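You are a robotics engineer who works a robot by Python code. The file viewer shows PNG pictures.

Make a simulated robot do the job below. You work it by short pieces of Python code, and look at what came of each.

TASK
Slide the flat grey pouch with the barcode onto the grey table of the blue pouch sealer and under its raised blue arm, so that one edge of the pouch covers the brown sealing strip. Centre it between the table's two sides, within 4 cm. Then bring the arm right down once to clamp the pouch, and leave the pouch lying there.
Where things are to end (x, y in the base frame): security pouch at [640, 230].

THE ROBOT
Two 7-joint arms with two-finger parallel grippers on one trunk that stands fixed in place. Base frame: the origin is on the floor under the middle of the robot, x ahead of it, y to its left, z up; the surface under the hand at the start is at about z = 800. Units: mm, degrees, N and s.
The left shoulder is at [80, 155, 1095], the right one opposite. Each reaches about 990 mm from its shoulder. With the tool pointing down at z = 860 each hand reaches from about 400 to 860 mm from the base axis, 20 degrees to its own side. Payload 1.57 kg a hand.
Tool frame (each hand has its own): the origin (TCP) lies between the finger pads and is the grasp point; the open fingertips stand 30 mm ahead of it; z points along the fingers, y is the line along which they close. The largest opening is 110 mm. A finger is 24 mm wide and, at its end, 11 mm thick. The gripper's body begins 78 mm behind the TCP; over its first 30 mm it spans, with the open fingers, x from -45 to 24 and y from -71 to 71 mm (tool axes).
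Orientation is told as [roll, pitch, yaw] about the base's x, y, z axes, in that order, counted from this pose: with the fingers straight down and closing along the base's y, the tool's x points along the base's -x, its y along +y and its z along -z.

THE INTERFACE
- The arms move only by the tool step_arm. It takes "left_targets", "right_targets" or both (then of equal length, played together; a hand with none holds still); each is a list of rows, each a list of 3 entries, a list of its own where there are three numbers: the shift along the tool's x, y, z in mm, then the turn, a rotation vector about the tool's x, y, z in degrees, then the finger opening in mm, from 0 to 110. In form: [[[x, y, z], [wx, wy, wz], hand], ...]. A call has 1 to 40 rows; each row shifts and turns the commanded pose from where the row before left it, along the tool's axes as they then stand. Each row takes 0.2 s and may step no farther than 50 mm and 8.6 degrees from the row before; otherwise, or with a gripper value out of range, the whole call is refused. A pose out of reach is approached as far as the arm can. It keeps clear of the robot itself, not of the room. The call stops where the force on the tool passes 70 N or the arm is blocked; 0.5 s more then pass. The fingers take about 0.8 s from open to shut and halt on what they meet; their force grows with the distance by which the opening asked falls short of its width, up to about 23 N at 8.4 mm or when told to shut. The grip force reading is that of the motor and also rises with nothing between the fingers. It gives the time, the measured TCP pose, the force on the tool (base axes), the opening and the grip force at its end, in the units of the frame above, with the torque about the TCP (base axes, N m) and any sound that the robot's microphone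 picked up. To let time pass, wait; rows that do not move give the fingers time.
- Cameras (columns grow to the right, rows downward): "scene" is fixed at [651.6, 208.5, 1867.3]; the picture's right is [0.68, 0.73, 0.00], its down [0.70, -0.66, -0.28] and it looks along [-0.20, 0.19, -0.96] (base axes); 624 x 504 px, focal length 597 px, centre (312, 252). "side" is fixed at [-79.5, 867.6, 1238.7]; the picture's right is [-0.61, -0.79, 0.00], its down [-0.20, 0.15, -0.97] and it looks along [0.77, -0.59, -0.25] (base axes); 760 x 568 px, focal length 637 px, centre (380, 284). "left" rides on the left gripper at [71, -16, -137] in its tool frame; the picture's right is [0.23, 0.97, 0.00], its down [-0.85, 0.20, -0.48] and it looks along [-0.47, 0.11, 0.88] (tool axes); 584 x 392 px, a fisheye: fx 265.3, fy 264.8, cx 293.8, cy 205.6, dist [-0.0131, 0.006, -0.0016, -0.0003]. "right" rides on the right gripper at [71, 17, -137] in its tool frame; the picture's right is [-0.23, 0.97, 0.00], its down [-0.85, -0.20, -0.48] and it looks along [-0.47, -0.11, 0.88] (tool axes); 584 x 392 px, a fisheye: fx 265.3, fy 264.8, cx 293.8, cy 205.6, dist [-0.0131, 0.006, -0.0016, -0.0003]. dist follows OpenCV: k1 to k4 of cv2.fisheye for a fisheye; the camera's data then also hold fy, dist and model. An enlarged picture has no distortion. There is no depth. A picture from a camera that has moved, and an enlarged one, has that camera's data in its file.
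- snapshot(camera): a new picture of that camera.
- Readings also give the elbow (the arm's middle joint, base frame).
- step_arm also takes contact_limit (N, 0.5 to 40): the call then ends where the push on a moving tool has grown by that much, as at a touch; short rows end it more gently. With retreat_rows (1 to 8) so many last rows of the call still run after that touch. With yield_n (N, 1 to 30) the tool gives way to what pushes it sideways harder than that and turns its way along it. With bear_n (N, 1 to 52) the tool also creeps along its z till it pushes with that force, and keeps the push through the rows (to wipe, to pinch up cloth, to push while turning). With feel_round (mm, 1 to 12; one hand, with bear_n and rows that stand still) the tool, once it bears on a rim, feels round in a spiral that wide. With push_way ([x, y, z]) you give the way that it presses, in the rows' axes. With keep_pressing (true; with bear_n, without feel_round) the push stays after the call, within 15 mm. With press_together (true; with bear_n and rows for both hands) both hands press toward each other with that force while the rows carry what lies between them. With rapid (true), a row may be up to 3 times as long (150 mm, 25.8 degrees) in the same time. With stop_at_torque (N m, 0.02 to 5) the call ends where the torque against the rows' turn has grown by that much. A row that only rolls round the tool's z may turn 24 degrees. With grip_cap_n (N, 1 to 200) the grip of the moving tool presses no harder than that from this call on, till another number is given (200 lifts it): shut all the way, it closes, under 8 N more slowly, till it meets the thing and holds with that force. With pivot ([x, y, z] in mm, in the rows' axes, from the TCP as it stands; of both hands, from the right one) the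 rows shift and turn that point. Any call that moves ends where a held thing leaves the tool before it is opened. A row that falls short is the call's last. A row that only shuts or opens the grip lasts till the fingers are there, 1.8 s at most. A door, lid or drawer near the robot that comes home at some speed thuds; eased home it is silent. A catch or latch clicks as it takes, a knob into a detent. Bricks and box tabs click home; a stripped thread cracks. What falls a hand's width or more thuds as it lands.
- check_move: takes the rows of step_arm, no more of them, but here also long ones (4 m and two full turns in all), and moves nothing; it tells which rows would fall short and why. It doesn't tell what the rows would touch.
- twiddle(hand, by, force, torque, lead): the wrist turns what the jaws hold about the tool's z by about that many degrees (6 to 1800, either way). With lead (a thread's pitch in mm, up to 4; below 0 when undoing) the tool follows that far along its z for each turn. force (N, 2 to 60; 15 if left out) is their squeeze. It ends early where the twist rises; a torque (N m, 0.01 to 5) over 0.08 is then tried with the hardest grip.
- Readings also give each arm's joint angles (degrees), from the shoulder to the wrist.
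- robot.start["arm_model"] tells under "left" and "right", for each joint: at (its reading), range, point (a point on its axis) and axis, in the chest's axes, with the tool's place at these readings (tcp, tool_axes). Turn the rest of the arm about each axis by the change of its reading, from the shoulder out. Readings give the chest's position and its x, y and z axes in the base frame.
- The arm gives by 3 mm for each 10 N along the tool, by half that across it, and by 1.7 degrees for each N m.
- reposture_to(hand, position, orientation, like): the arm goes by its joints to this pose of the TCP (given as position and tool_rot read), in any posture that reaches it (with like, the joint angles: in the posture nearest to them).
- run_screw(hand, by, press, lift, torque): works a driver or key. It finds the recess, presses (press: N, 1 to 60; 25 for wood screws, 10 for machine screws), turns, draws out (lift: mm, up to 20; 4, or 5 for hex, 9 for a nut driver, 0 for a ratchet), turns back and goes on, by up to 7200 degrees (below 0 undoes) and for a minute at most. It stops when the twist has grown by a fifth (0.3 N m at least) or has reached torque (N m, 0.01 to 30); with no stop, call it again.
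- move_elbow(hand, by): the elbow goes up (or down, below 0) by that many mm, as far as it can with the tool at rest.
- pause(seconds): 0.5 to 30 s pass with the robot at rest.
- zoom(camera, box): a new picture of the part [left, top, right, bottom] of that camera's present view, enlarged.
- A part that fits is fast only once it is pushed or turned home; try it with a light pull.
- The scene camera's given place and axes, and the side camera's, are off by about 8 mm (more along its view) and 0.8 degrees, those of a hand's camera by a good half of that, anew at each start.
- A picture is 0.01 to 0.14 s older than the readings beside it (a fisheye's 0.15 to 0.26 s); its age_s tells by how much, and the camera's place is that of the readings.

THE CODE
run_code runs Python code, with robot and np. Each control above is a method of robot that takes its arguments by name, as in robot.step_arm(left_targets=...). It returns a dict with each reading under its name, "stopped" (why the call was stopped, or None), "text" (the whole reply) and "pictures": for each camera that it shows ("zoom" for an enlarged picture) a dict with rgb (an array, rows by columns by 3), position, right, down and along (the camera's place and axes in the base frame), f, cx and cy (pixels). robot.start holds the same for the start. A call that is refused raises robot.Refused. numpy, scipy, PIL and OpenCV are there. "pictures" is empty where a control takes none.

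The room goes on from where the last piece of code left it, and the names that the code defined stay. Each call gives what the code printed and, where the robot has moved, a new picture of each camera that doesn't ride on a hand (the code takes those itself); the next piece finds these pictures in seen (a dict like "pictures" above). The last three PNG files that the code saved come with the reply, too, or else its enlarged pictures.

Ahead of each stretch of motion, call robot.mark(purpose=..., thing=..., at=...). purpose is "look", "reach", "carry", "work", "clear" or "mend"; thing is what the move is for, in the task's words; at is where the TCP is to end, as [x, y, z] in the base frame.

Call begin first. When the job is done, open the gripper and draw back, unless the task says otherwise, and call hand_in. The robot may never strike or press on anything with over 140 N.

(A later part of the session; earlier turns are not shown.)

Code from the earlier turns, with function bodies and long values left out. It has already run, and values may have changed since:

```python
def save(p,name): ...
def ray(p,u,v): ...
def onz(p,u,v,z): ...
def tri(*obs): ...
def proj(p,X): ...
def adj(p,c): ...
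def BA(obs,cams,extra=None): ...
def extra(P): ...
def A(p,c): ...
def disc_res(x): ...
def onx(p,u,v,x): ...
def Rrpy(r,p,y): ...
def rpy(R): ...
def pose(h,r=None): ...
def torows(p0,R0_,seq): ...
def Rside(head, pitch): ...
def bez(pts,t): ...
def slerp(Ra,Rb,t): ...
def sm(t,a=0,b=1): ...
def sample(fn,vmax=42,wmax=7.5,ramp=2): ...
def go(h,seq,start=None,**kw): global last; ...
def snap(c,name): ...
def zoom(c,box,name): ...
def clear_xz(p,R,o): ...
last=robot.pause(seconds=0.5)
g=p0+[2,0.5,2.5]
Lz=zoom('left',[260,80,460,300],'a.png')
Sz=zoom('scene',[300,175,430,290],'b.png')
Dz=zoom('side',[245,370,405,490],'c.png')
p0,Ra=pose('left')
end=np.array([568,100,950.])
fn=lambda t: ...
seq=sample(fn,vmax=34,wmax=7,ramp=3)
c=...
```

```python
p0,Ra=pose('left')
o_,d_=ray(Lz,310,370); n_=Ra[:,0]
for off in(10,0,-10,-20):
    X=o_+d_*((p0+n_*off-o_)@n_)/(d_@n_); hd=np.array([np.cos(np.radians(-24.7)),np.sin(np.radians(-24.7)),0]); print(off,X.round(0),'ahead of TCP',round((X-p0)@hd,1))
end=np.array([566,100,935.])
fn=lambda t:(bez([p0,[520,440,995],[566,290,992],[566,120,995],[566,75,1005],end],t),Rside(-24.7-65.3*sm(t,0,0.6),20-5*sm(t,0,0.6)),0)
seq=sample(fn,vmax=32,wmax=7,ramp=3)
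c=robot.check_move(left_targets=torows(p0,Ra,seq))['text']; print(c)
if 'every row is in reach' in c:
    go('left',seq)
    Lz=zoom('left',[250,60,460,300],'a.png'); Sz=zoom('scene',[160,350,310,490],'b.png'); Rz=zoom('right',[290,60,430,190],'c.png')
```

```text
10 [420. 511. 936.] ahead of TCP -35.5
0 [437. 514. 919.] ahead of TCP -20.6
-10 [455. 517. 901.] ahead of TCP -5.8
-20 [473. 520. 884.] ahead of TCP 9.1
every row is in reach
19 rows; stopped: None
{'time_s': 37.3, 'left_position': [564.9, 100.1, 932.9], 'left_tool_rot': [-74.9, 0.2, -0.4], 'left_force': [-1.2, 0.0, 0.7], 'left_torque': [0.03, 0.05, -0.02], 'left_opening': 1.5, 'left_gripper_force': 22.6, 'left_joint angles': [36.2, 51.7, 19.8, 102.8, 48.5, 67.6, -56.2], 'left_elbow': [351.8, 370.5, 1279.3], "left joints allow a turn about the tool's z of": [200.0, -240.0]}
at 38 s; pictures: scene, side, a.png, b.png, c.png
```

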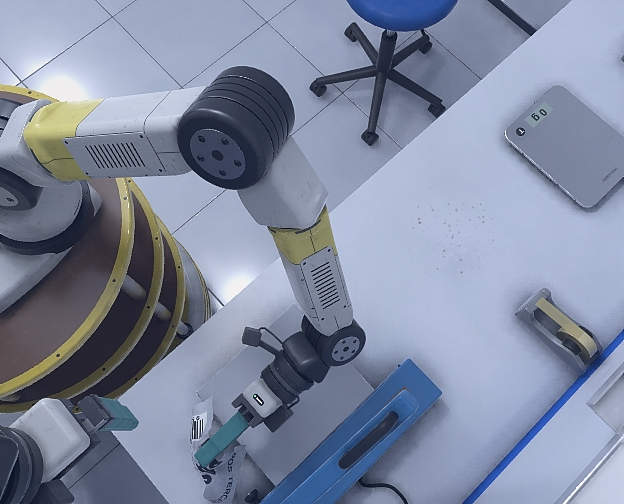

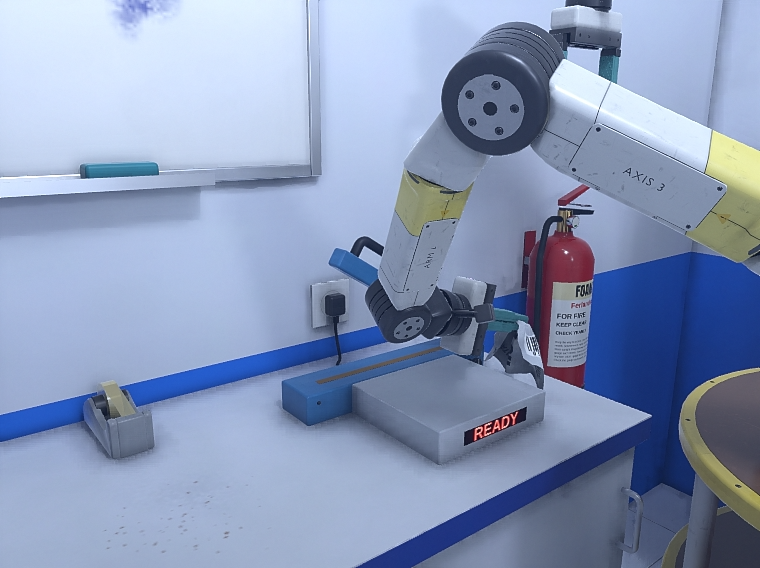

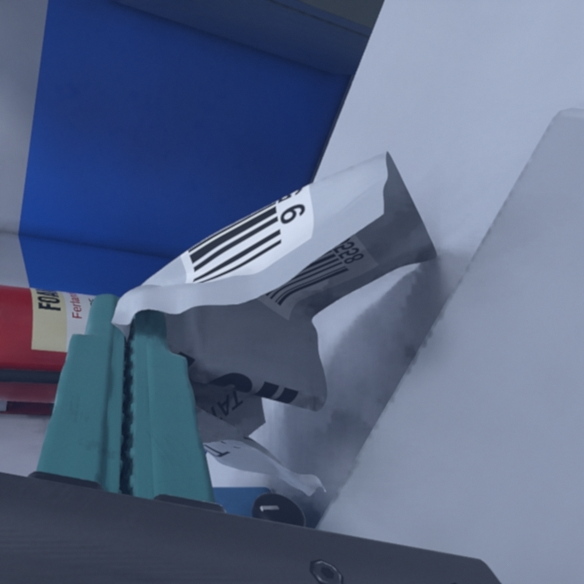

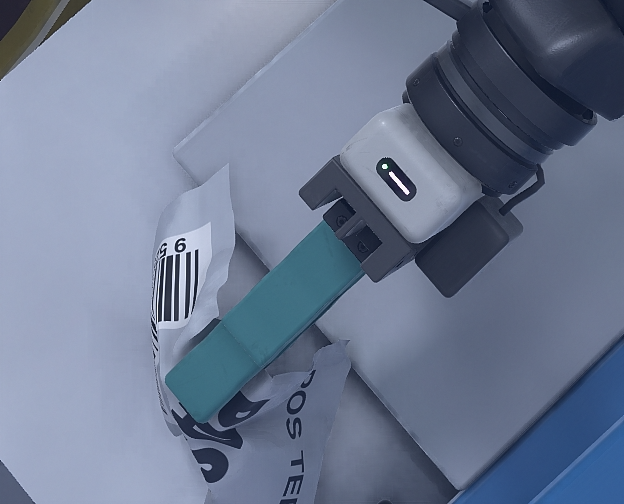

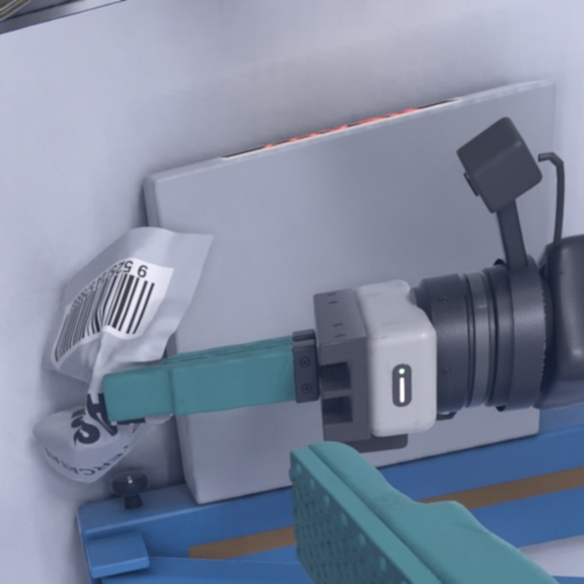

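```python
p0,Ra=pose('left')
endl=np.array([579,302,884.])
fnl=lambda t:(bez([p0,[568,170,935],[576,215,890],endl],t),Rside(-90,15+20*sm(t,0.1,0.95)),0)
lay=sample(fnl,vmax=15,wmax=4,ramp=2)
def low(p,R,o): return round(float(min((p+R@[0,yy,zz])[2] for yy,zz in[(o/2+11,30),(o/2+18,-5),(71,-78),(65,-150)])),1)
print([(s_[0].round(0).tolist(),low(*s_)) for s_ in lay])
k=10
go('left',lay[:k])
Lz=zoom('left',[230,40,460,300],'a.png'); Sz=zoom('scene',[180,350,330,490],'b.png'); Rz=zoom('right',[300,60,440,190],'c.png')
```

```text
[([565.0, 105.0, 933.0], 884.6), ([566.0, 115.0, 933.0], 884.2), ([567.0, 130.0, 931.0], 882.9), ([568.0, 145.0, 928.0], 881.7), ([569.0, 159.0, 924.0], 880.6), ([570.0, 173.0, 919.0], 879.7), ([571.0, 187.0, 914.0], 878.9), ([573.0, 201.0, 909.0], 878.3), ([574.0, 215.0, 904.0], 877.6), ([575.0, 229.0, 899.0], 874.4), ([576.0, 243.0, 895.0], 869.3), ([577.0, 258.0, 891.0], 865.0), ([578.0, 272.0, 888.0], 861.6), ([578.0, 287.0, 885.0], 859.2), ([579.0, 297.0, 884.0], 858.2), ([579.0, 302.0, 884.0], 857.8)]
10 rows; stopped: None
{'time_s': 40.5, 'left_position': [574.5, 228.4, 899.9], 'left_tool_rot': [-59.8, -0.3, 0.3], 'left_force': [0.6, -0.2, 0.3], 'left_torque': [0.01, 0.02, -0.02], 'left_opening': 1.5, 'left_gripper_force': 22.8, 'left_joint angles': [38.2, 50.1, 11.2, 92.1, 36.6, 70.8, -51.8], 'left_elbow': [340.6, 383.8, 1282.2], "left joints allow a turn about the tool's z of": [200.0, -240.0]}
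at 41 s; pictures: scene, side, a.png, b.png, c.png
```

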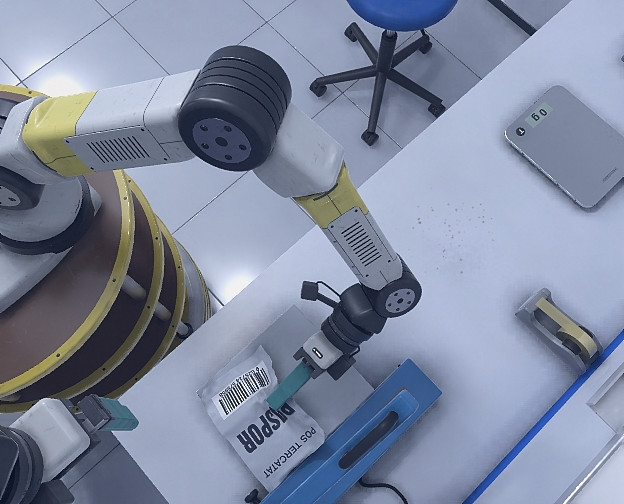

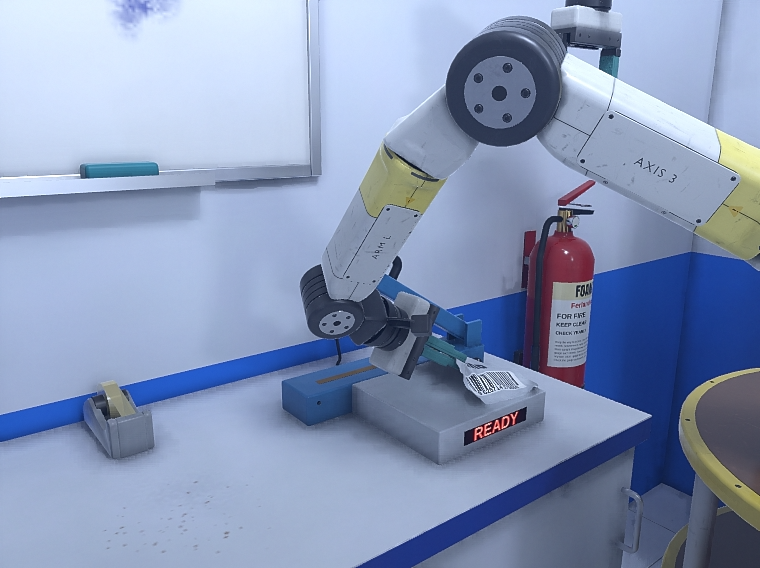

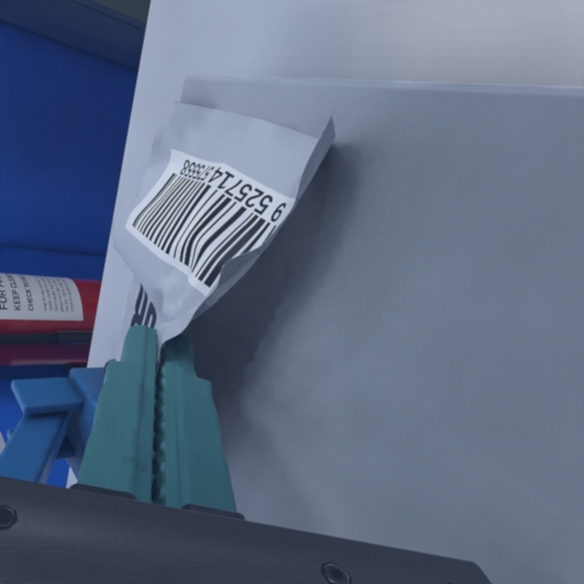

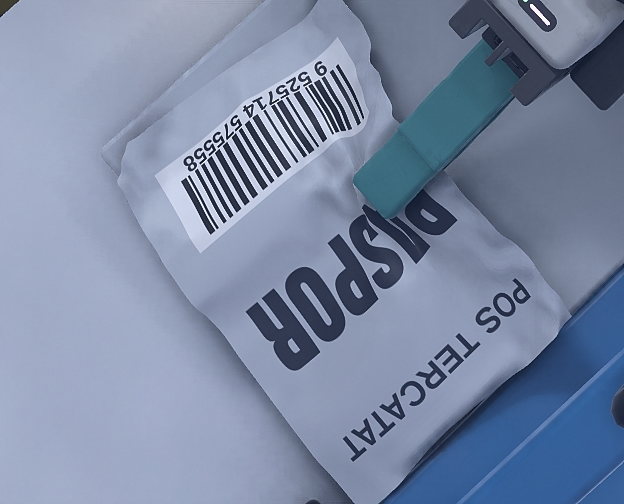

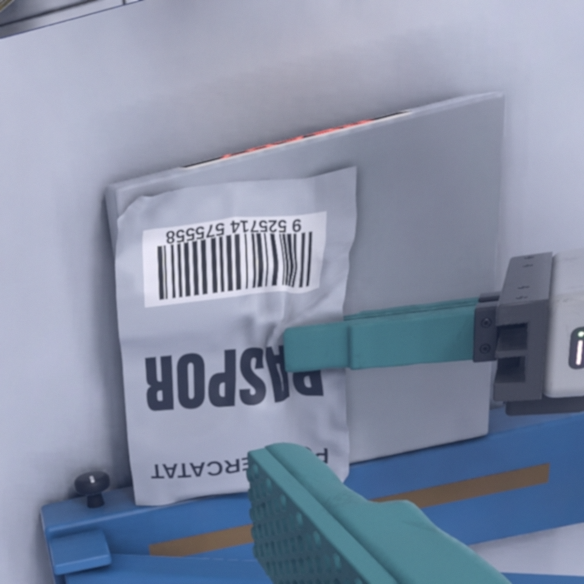

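```python
p0,Ra=pose('left')
endl=np.array([581,298,883.])
fnl=lambda t:(bez([p0,[578,262,885],endl],t),Rside(-90,30.2+5.8*t),0)
go('left',sample(fnl,vmax=15,wmax=4,ramp=2))
Lz=zoom('left',[230,40,460,300],'a.png'); Sz=zoom('scene',[200,330,370,490],'b.png'); Dz=zoom('side',[370,320,540,430],'c.png')
```

```text
7 rows; stopped: None
{'time_s': 43.1, 'left_position': [579.5, 299.3, 881.0], 'left_tool_rot': [-54.1, 0.3, -0.1], 'left_force': [0.4, -0.8, 0.0], 'left_torque': [-0.01, -0.01, 0.01], 'left_opening': 1.5, 'left_gripper_force': 23.2, 'left_joint angles': [39.5, 52.8, 7.5, 82.8, 31.2, 74.9, -50.2], 'left_elbow': [342.5, 393.4, 1262.5], "left joints allow a turn about the tool's z of": [180.0, -240.0]}
at 44 s; pictures: scene, side, a.png, b.png, c.png
```

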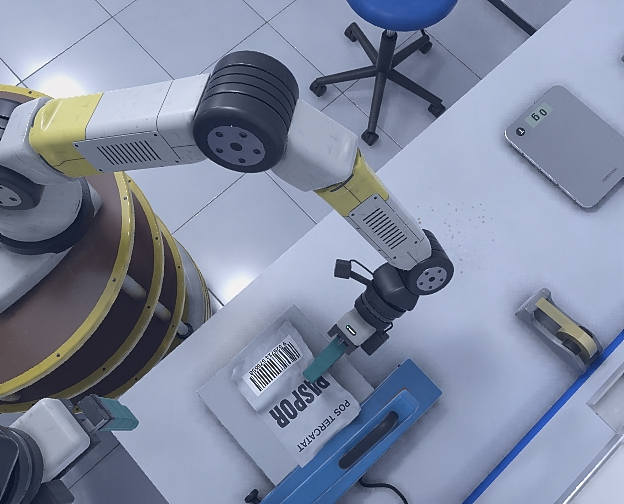

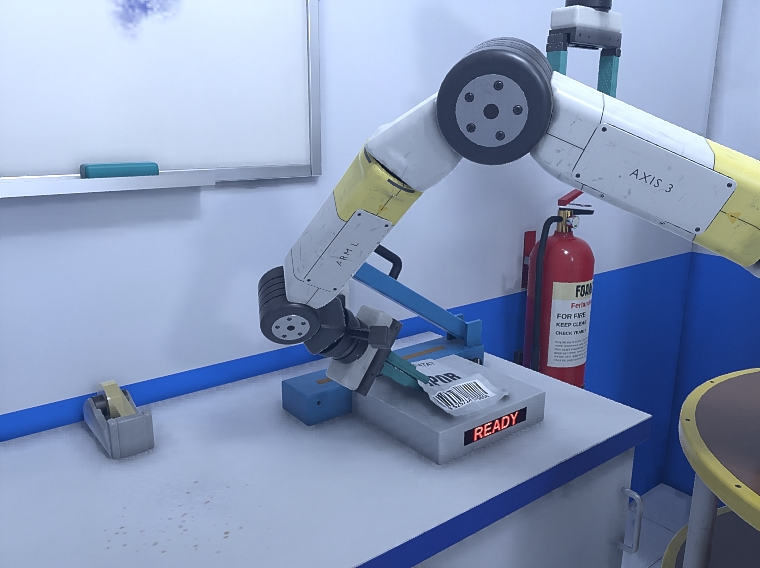

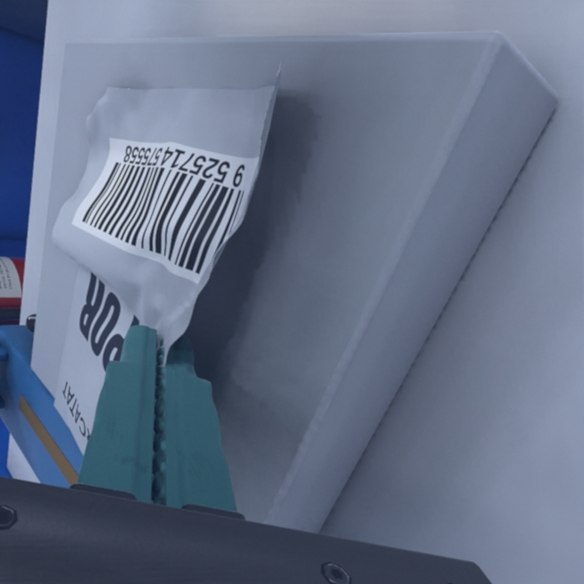

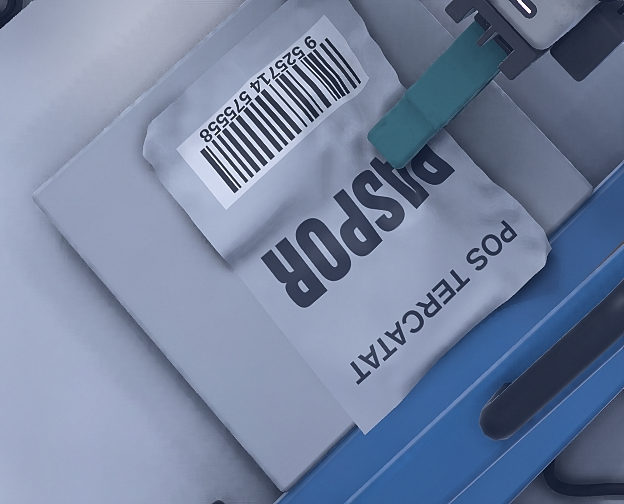

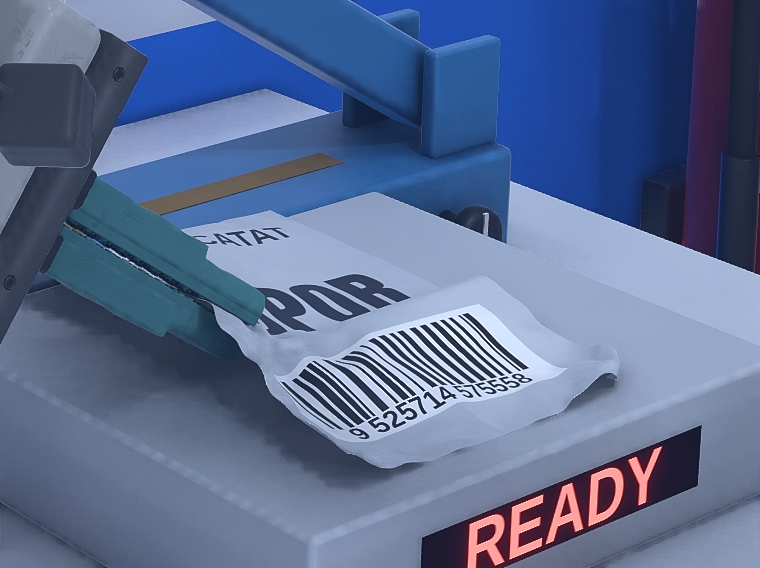

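```python
p0,Ra=pose('left'); up=-Ra[:,1]
q=p0+up*7
robot.mark(purpose='clear',thing='security pouch',at=(q+[0,42,8]).round(0).tolist())
seq=[(p0+up*3,Ra,18),(q,Ra,18),(q,Ra,18),(q+[0,5,0],Ra,18),(q+[0,17,1],Ra,18),(q+[0,32,3],Ra,18),(q+[0,42,8],Ra,18)]
go('left',seq)
Lz=zoom('left',[200,30,430,290],'a.png'); Sz=zoom('scene',[200,310,380,490],'b.png'); Dz=zoom('side',[370,320,540,430],'c.png')
```

```text
7 rows; stopped: None
{'time_s': 45.6, 'left_position': [579.4, 337.7, 896.4], 'left_tool_rot': [-54.1, 0.3, -0.1], 'left_force': [-0.1, 0.4, 0.8], 'left_torque': [-0.01, 0.03, 0.01], 'left_opening': 17.5, 'left_gripper_force': 0.0, 'left_joint angles': [41.5, 53.5, 6.8, 77.2, 29.8, 80.5, -49.4], 'left_elbow': [338.0, 403.8, 1260.0], "left joints allow a turn about the tool's z of": [180.0, -240.0]}
at 46 s; pictures: scene, side, a.png, b.png, c.png
```

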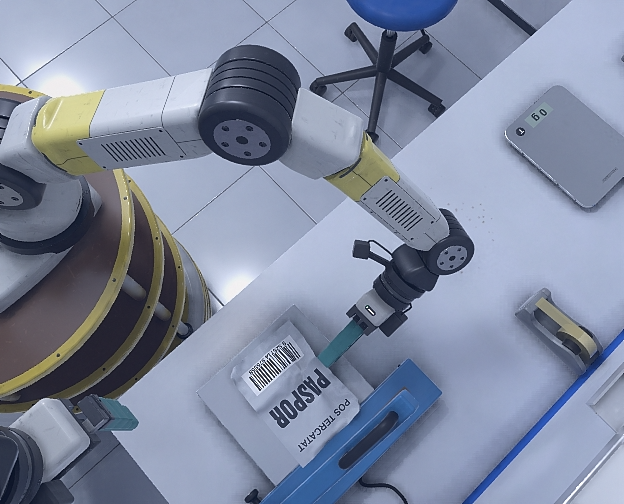

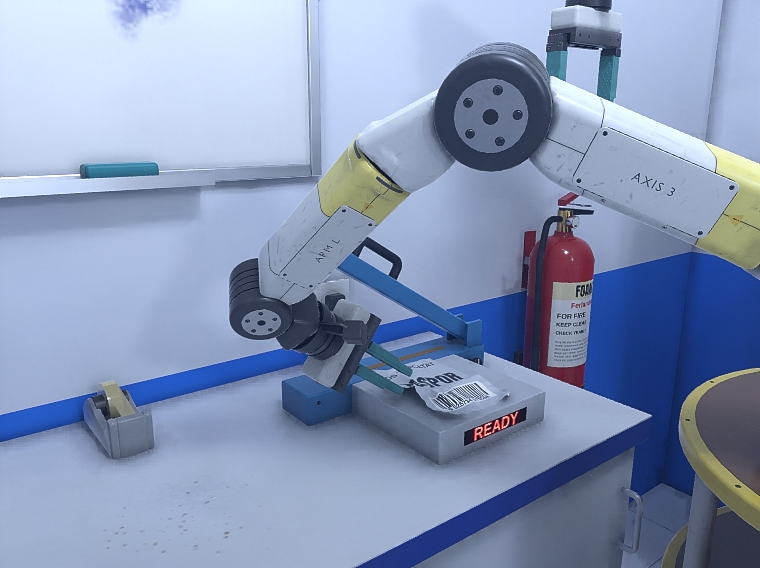

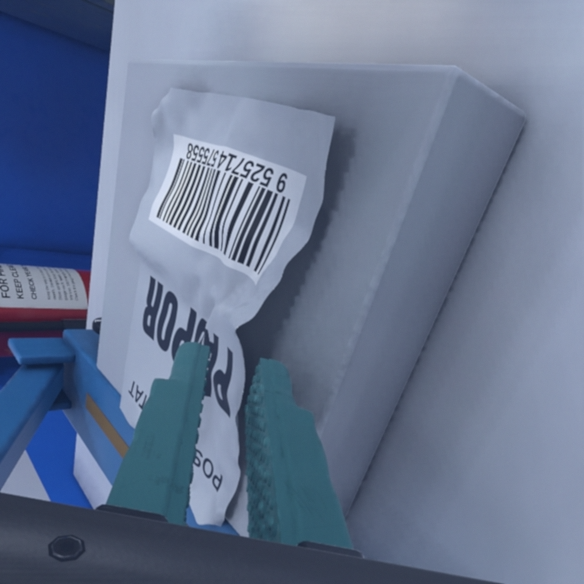

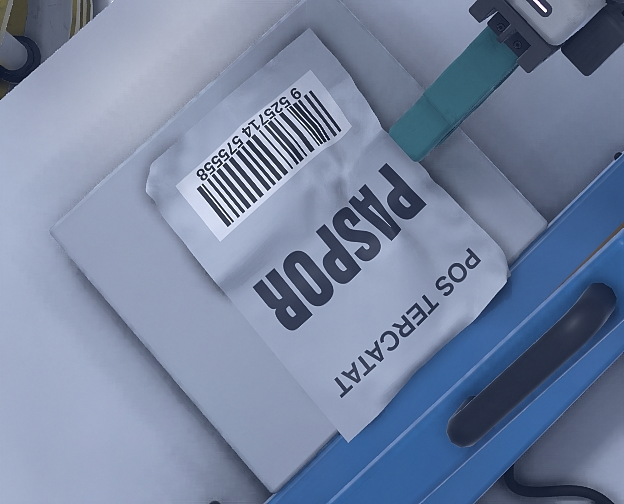

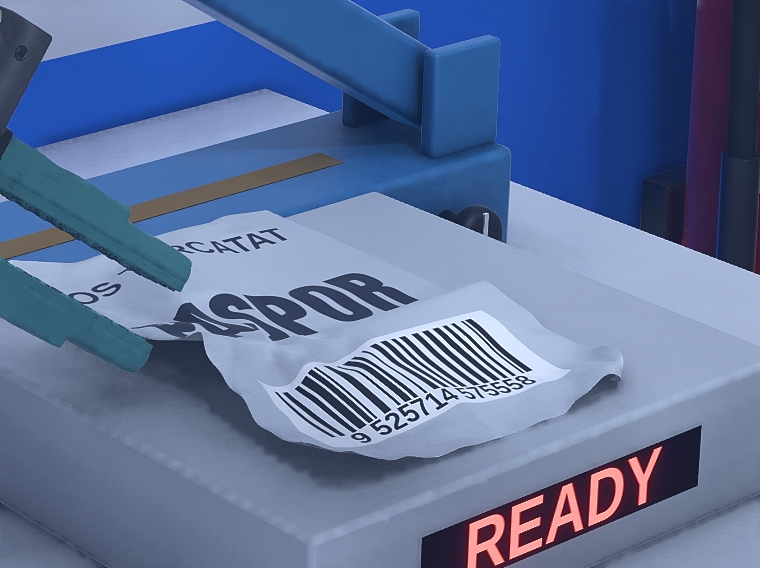

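```python
Lz=zoom('left',[200,30,430,290],'a.png'); Sz=zoom('scene',[200,310,380,490],'b.png'); Dz=zoom('side',[370,320,540,430],'c.png')
a=A(Sz,'scene'); d=A(Dz,'side')
print('near left',tri((a,310,27),(d,384,459),(Lz,335,116)))
print('far right',tri((a,349,442),(d,268,210)))
print('hump right',tri((a,212,280),(d,484,281)))
print('near right',tri((a,148,170),(d,617,379),(Lz,170,88)))
print('far left',onz(a,510,275,848))
for uv in [(50,231),(274,492),(548,223)]: print('table',onz(a,*uv,846).round(1))
for uv in [(128,62),(457,67)]: print('table L',onz(Lz,*uv,849).round(1))
```

```text
near left (array([487.7, 307.9, 858.3]), [6.7, 7.6, 1.2])
far right (array([682.8, 168.1, 846.7]), [0.3, 0.3])
hump right (array([563.6, 171.8, 857.2]), [1.3, 1.3])
near right (array([487.6, 186.4, 852.6]), [1.8, 3.1, 3.0])
far left [679.68537815 300.84996117 848.        ]
table [474.8 118.6 846. ]
table [673.6 118.7 846. ]
table [673.8 338.6 846. ]
table L [473.6 120.5 849. ]
table L [472.1 340.7 849. ]
at 46 s; pictures: a.png, b.png, c.png
```

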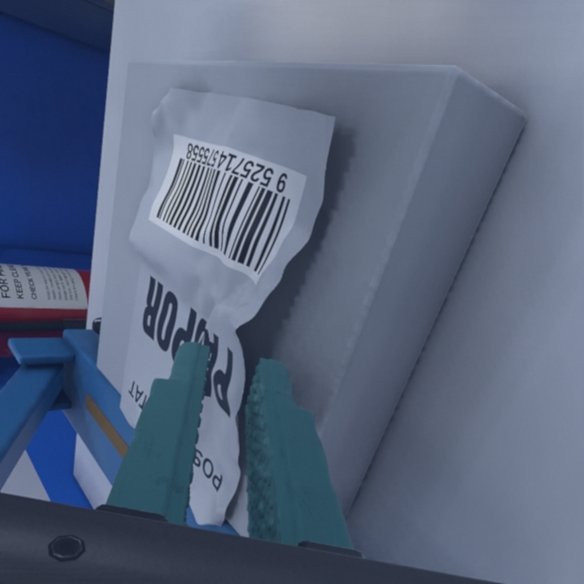

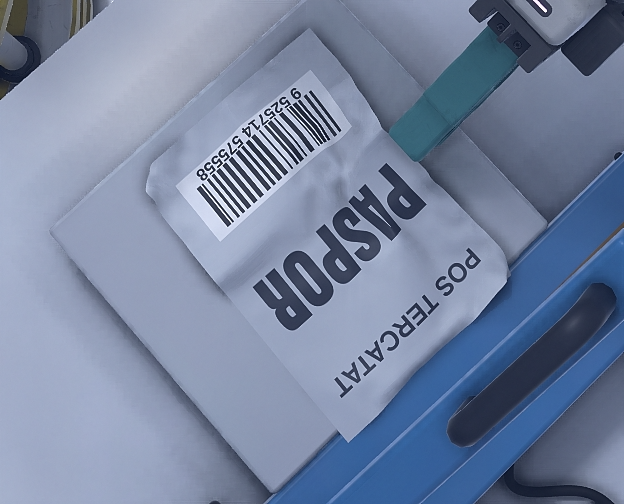

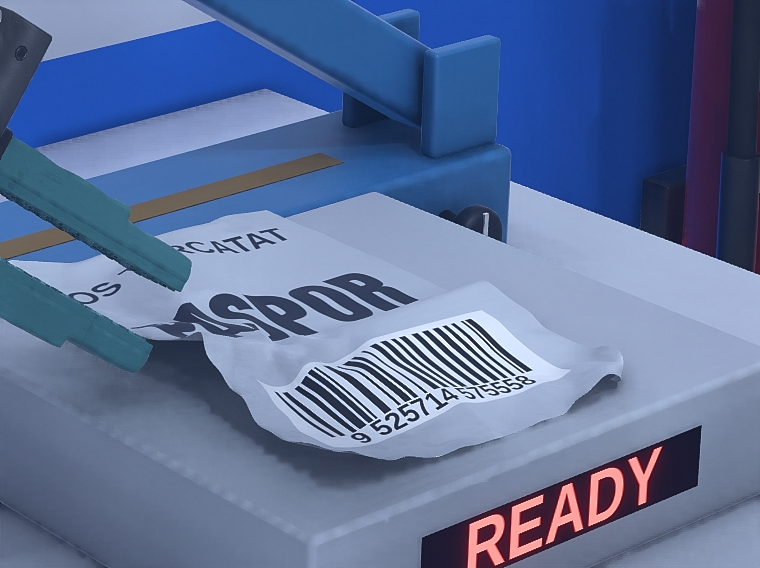

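```python
p0,Ra=pose('left')
end=np.array([570,238,893.])
robot.mark(purpose='reach',thing='security pouch',at=[570,238,880])
fn=lambda t:(bez([p0,p0+[0,-3,32],[572,245,950],end],t),Rside(-90-1.0*t,36+54*sm(t,0.0,0.85)),18+58*sm(t,0.2,0.7))
seq=sample(fn,vmax=22,wmax=7.5,ramp=2)
print([(s_[0].round(0).tolist(),low(*s_)) for s_ in seq])
c=robot.check_move(left_targets=torows(p0,Ra,seq+[([626,230,879],Rside(-90,90),76)]))['text']; print(c)
if 'every row is in reach' in c:
    go('left',seq)
    Lz=zoom('left',[150,20,440,300],'a.png'); Dz=zoom('side',[330,230,560,430],'b.png'); Rz=zoom('right',[320,60,490,230],'c.png')
```

```text
[([579.0, 336.0, 903.0], 869.1), ([579.0, 329.0, 912.0], 877.0), ([578.0, 319.0, 919.0], 882.1), ([577.0, 309.0, 924.0], 883.8), ([576.0, 299.0, 927.0], 885.1), ([575.0, 288.0, 928.0], 886.9), ([574.0, 276.0, 928.0], 889.5), ([573.0, 262.0, 925.0], 891.2), ([571.0, 245.0, 913.0], 882.7), ([570.0, 239.0, 900.0], 870.0), ([570.0, 238.0, 893.0], 863.0)]
every row is in reach
11 rows; stopped: None
{'time_s': 48.8, 'left_position': [571.3, 237.3, 892.1], 'left_tool_rot': [0.4, -0.1, -0.7], 'left_force': [0.1, 0.3, 1.0], 'left_torque': [-0.02, -0.07, 0.0], 'left_opening': 75.7, 'left_gripper_force': 0.1, 'left_joint angles': [-2.4, 34.3, -14.0, 108.7, -2.7, 36.0, -7.7], 'left_elbow': [332.2, 201.5, 1395.8], "left joints allow a turn about the tool's z of": [210.0, -170.0]}
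at 49 s; pictures: scene, side, a.png, b.png, c.png
```

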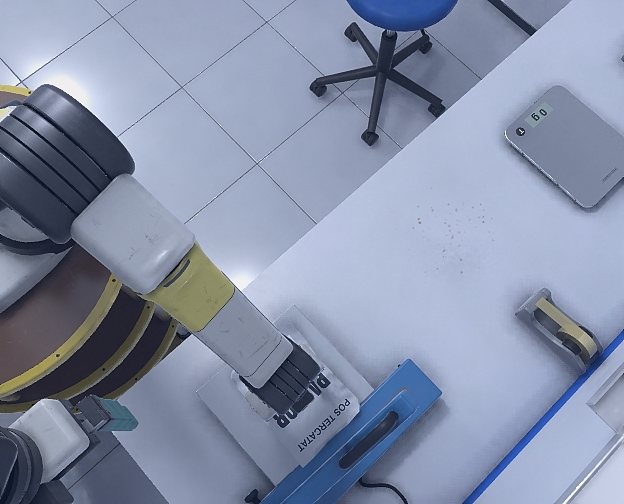

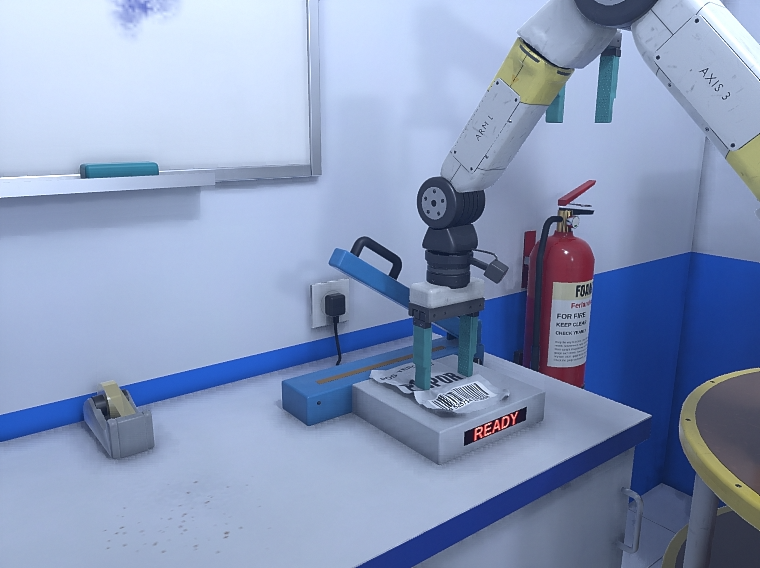

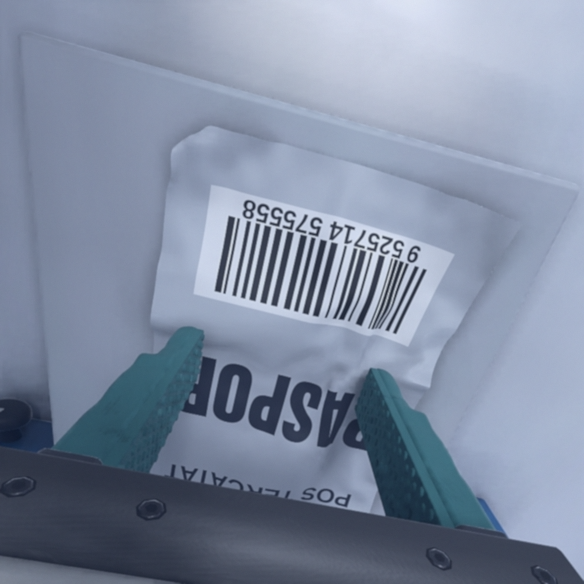

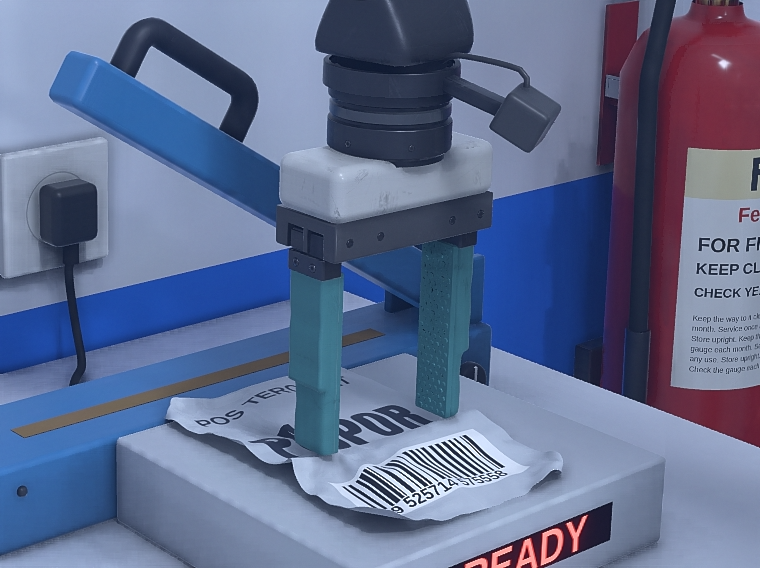

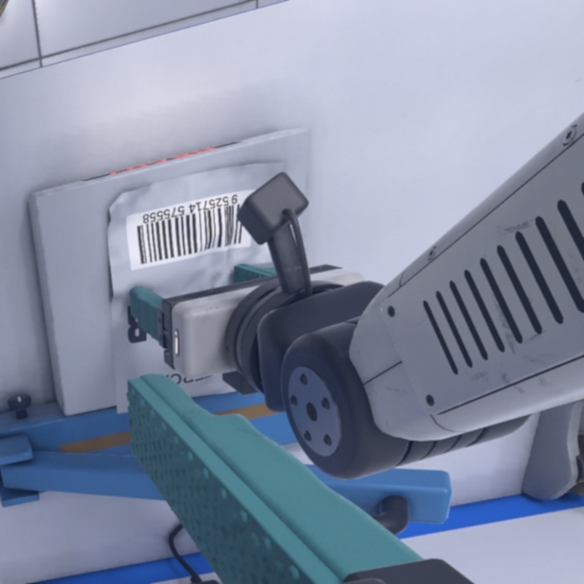

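```python
p0,Ra=pose('left'); Rv=Rrpy(0,0,-0.8)
robot.mark(purpose='work',thing='security pouch',at=[626,231,880])
r=go('left',[([571,238,z],Rv,76) for z in (888,885,883,881.5,880,878.5,877,875.5,874)],contact_limit=3)
Dz=zoom('side',[340,310,560,440],'a.png')
if r['stopped']:
    p0,Ra=pose('left'); ps0=p0.copy()
    slide=sample(lambda t:(ps0+np.array([55,-7,0])*t,Rrpy(0,0,-0.8+0.8*t),76),vmax=8,wmax=5,ramp=1)
    print(len(slide)); k=5
    go('left',slide[:k],start=(p0,Rv),bear_n=5)
    Dz=zoom('side',[340,310,560,440],'b.png'); Rz=zoom('right',[320,90,450,210],'c.png')
```

```text
9 rows; stopped: stopped in row 6 (left hand): the force on the tool changed by as much as was asked; the commanded pose now lies on the row's line, as far along as the tool got
{'time_s': 50.5, 'left_position': [572.1, 237.0, 881.5], 'left_tool_rot': [-0.3, -0.1, -1.2], 'left_force': [0.2, -0.5, -0.7], 'left_torque': [0.03, -0.02, 0.02], 'left_opening': 75.7, 'left_gripper_force': 0.0, 'left_joint angles': [-1.0, 35.4, -13.0, 108.7, -2.1, 34.9, -9.1], 'left_elbow': [341.1, 206.6, 1388.1], "left joints allow a turn about the tool's z of": [210.0, -170.0]}
8
5 rows; stopped: None
{'time_s': 52.0, 'left_position': [605.2, 234.3, 881.6], 'left_tool_rot': [0.0, 0.1, -0.3], 'left_force': [-2.1, 0.4, 4.8], 'left_torque': [0.2, 0.05, 0.09], 'left_opening': 75.7, 'left_gripper_force': 0.6, 'left_joint angles': [-1.4, 38.9, -12.8, 101.5, -1.5, 38.7, -7.6], 'left_elbow': [359.2, 203.2, 1374.0], "left joints allow a turn about the tool's z of": [210.0, -130.0]}
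at 52 s; pictures: scene, side, a.png, b.png, c.png
```

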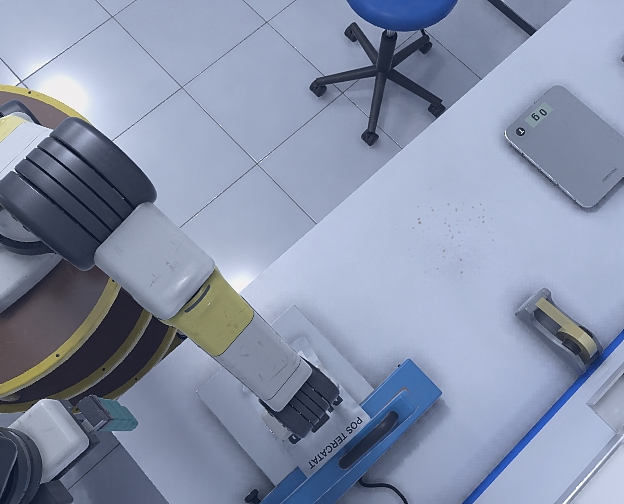

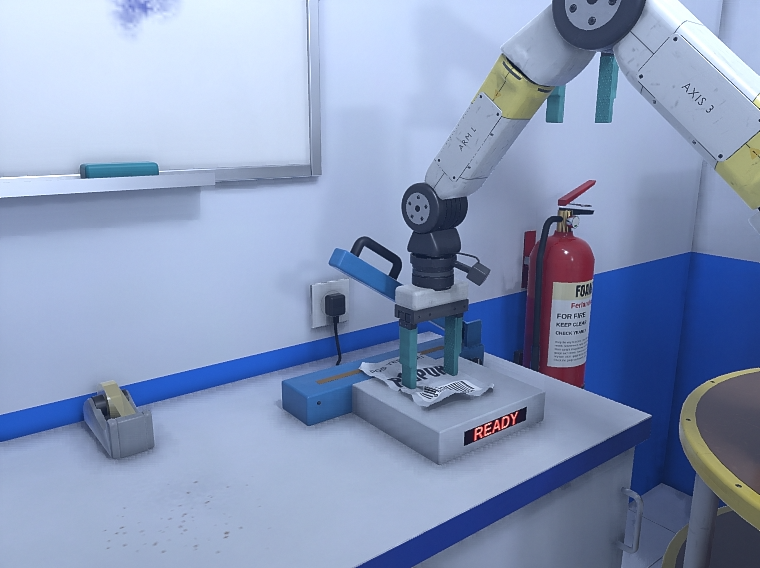

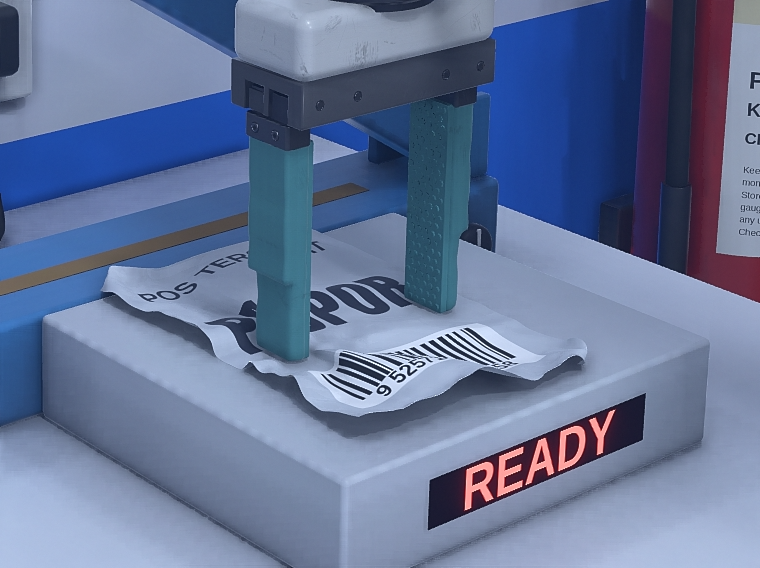

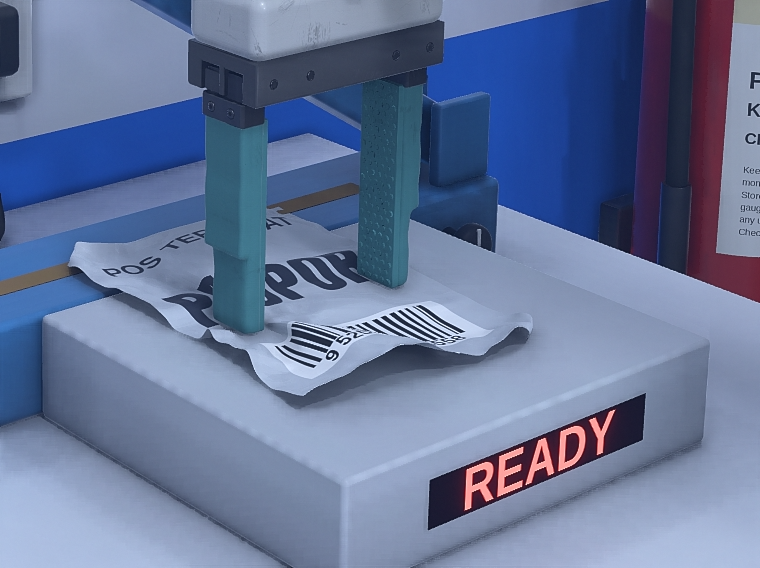

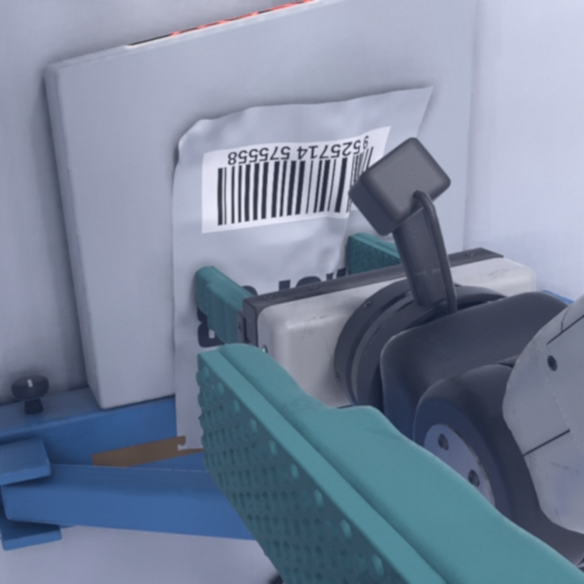

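```python
Dz=zoom('side',[400,335,450,372],'a.png'); Rz=zoom('right',[345,160,395,200],'b.png'); Lz=zoom('left',[150,20,440,300],'c.png')
```

```text
at 53 s; pictures: a.png, b.png, c.png
```

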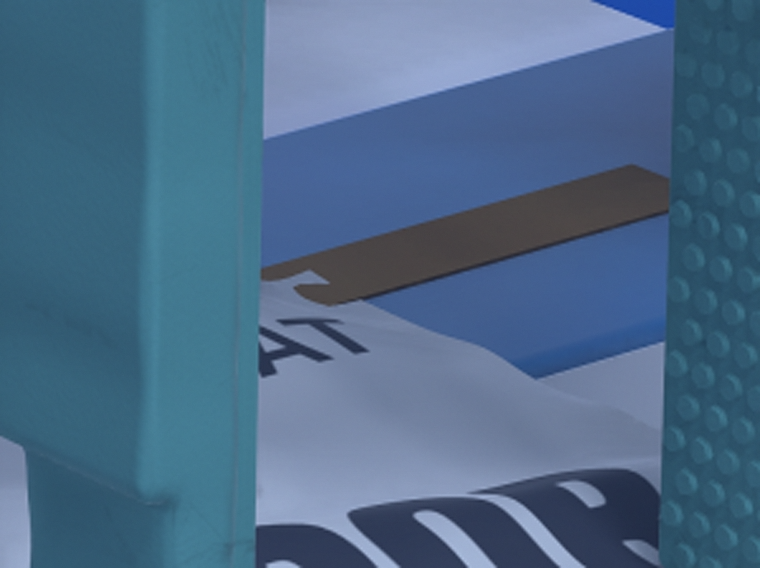

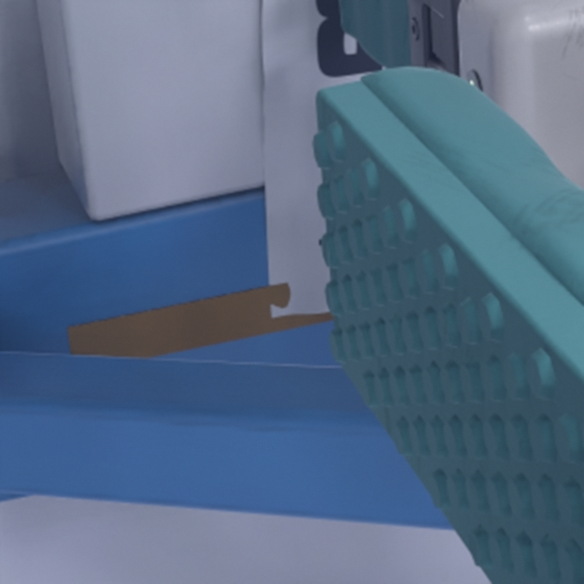

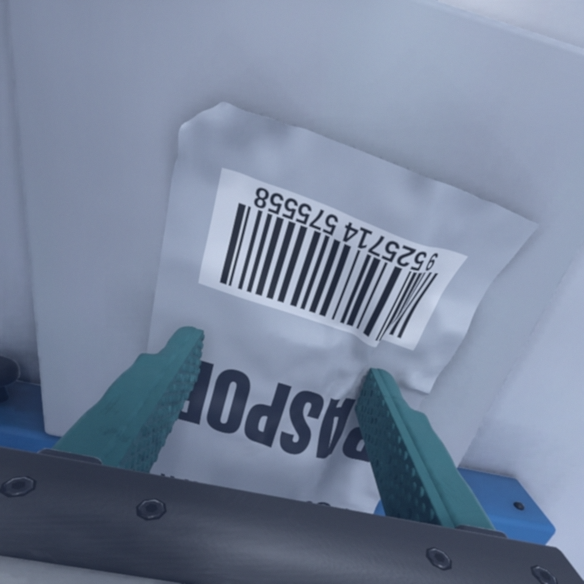

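```python
print('far right',tri((A(Dz,'side'),316,270),(A(Rz,'R'),272,318)))
print('near',onz(Lz,539,225,851).round(1),onz(Lz,200,110,854).round(1))
p0,Ra=pose('left')
seq=sample(lambda t:(p0+np.array([21,-4,0])*t,Rrpy(0.4*min(1,2*t),0,-0.3+1.3*t),76),vmax=8,wmax=5,ramp=1)
go('left',seq,start=(p0,Rrpy(0,0,-0.3)),bear_n=5)
Dz=zoom('side',[340,310,560,440],'a.png'); Rz=zoom('right',[320,90,450,210],'b.png'); Lz=zoom('left',[150,20,440,300],'c.png')
```

```text
far right (array([712.4, 163.3, 847.9]), [0.5, 0.5])
near [522.7 319.  851. ] [516.  183.5 854. ]
4 rows; stopped: None
{'time_s': 54.0, 'left_position': [626.9, 229.2, 881.0], 'left_tool_rot': [-0.1, 0.0, 0.5], 'left_force': [-1.6, 0.0, 6.0], 'left_torque': [-0.05, 0.01, -0.02], 'left_opening': 75.6, 'left_gripper_force': 0.1, 'left_joint angles': [-1.9, 41.3, -12.8, 96.9, -1.1, 41.2, -6.4], 'left_elbow': [365.8, 195.2, 1360.6], "left joints allow a turn about the tool's z of": [210.0, -110.0]}
at 54 s; pictures: scene, side, a.png, b.png, c.png
```

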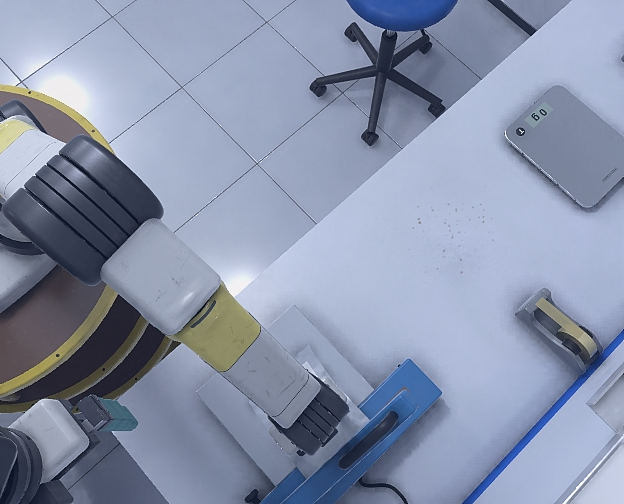

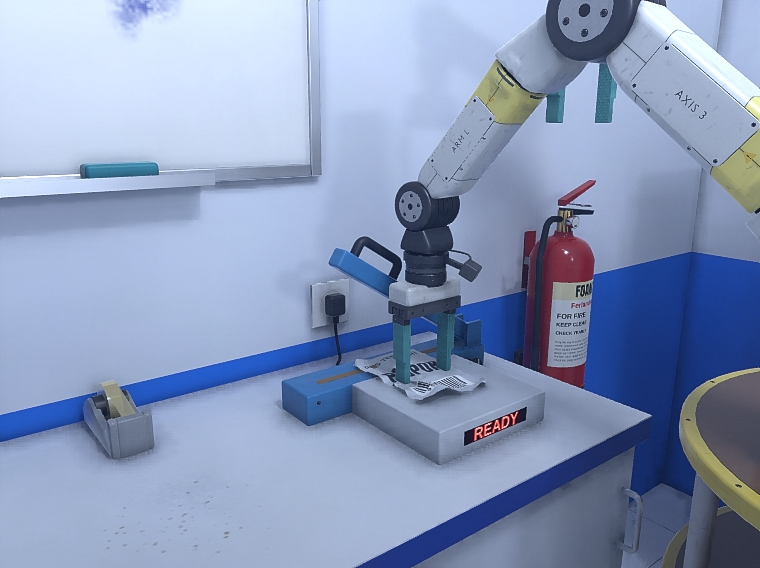

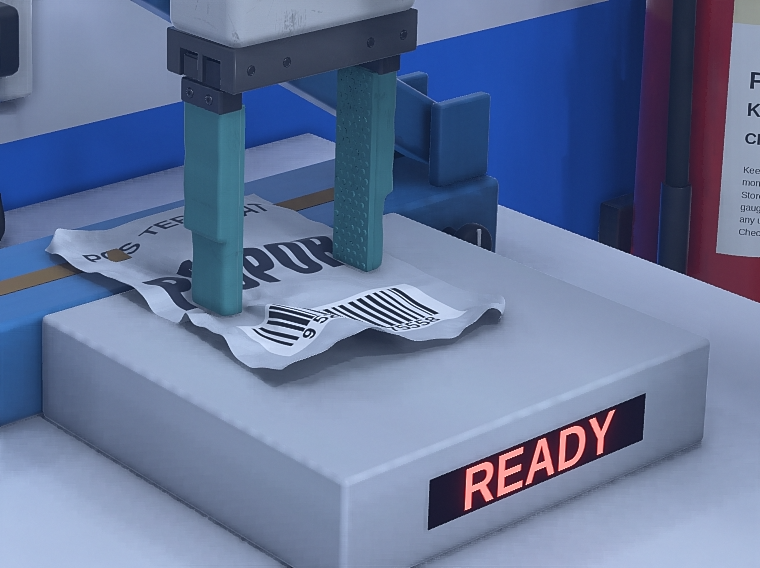

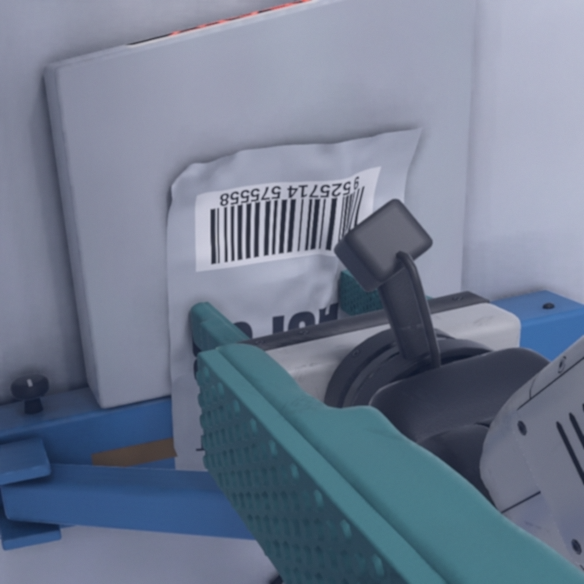

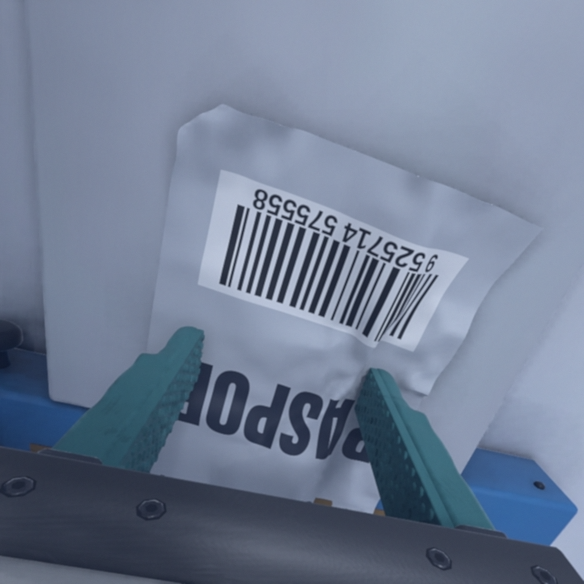

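```python
d=A(Dz,'side'); rr=A(Rz,'R')
print('far right',onz(d,247,193,848).round(1),onz(rr,177,470,848).round(1))
print('far left',onz(d,46,251,847).round(1))
print('near left',tri((d,283,370),(rr,423,128),(Lz,545,229)))
print('near right',tri((d,503,309),(rr,178,172),(Lz,198,112)))
print('right edge mid',onz(rr,168,300,849).round(1),onz(Lz,148,340,852).round(1),' left edge mid',tri((d,187,313),(Lz,430,396)))
print('strip at pouch',onz(d,78,272,847).round(1),onz(d,298,210,847).round(1),onz(rr,174,438,847).round(1),onz(rr,175,457,847).round(1))
print('table corners L',onz(Lz,49,400,850).round(1),onz(Lz,478,450,850).round(1))
```

```text
far right [736.6 163.6 848. ] [727.  161.5 848. ]
far left [736.7 291.8 847. ]
near left (array([545.1, 309.8, 859.9]), [1.3, 1.4, 1.6])
near right (array([540.3, 178.9, 853.3]), [2.0, 0.7, 1.3])
right edge mid [612.2 166.6 849. ] [628.2 165.9 852. ]  left edge mid (array([621.6, 299. , 856.6]), [1.7, 1.7])
strip at pouch [705.6 295.4 847. ] [703.7 157.6 847. ] [704.1 161.9 847. ] [717.7 161.3 847. ]
table corners L [672.6 119.2 850. ] [650.6 342.5 850. ]
at 54 s; pictures: none, as the robot has not moved
```

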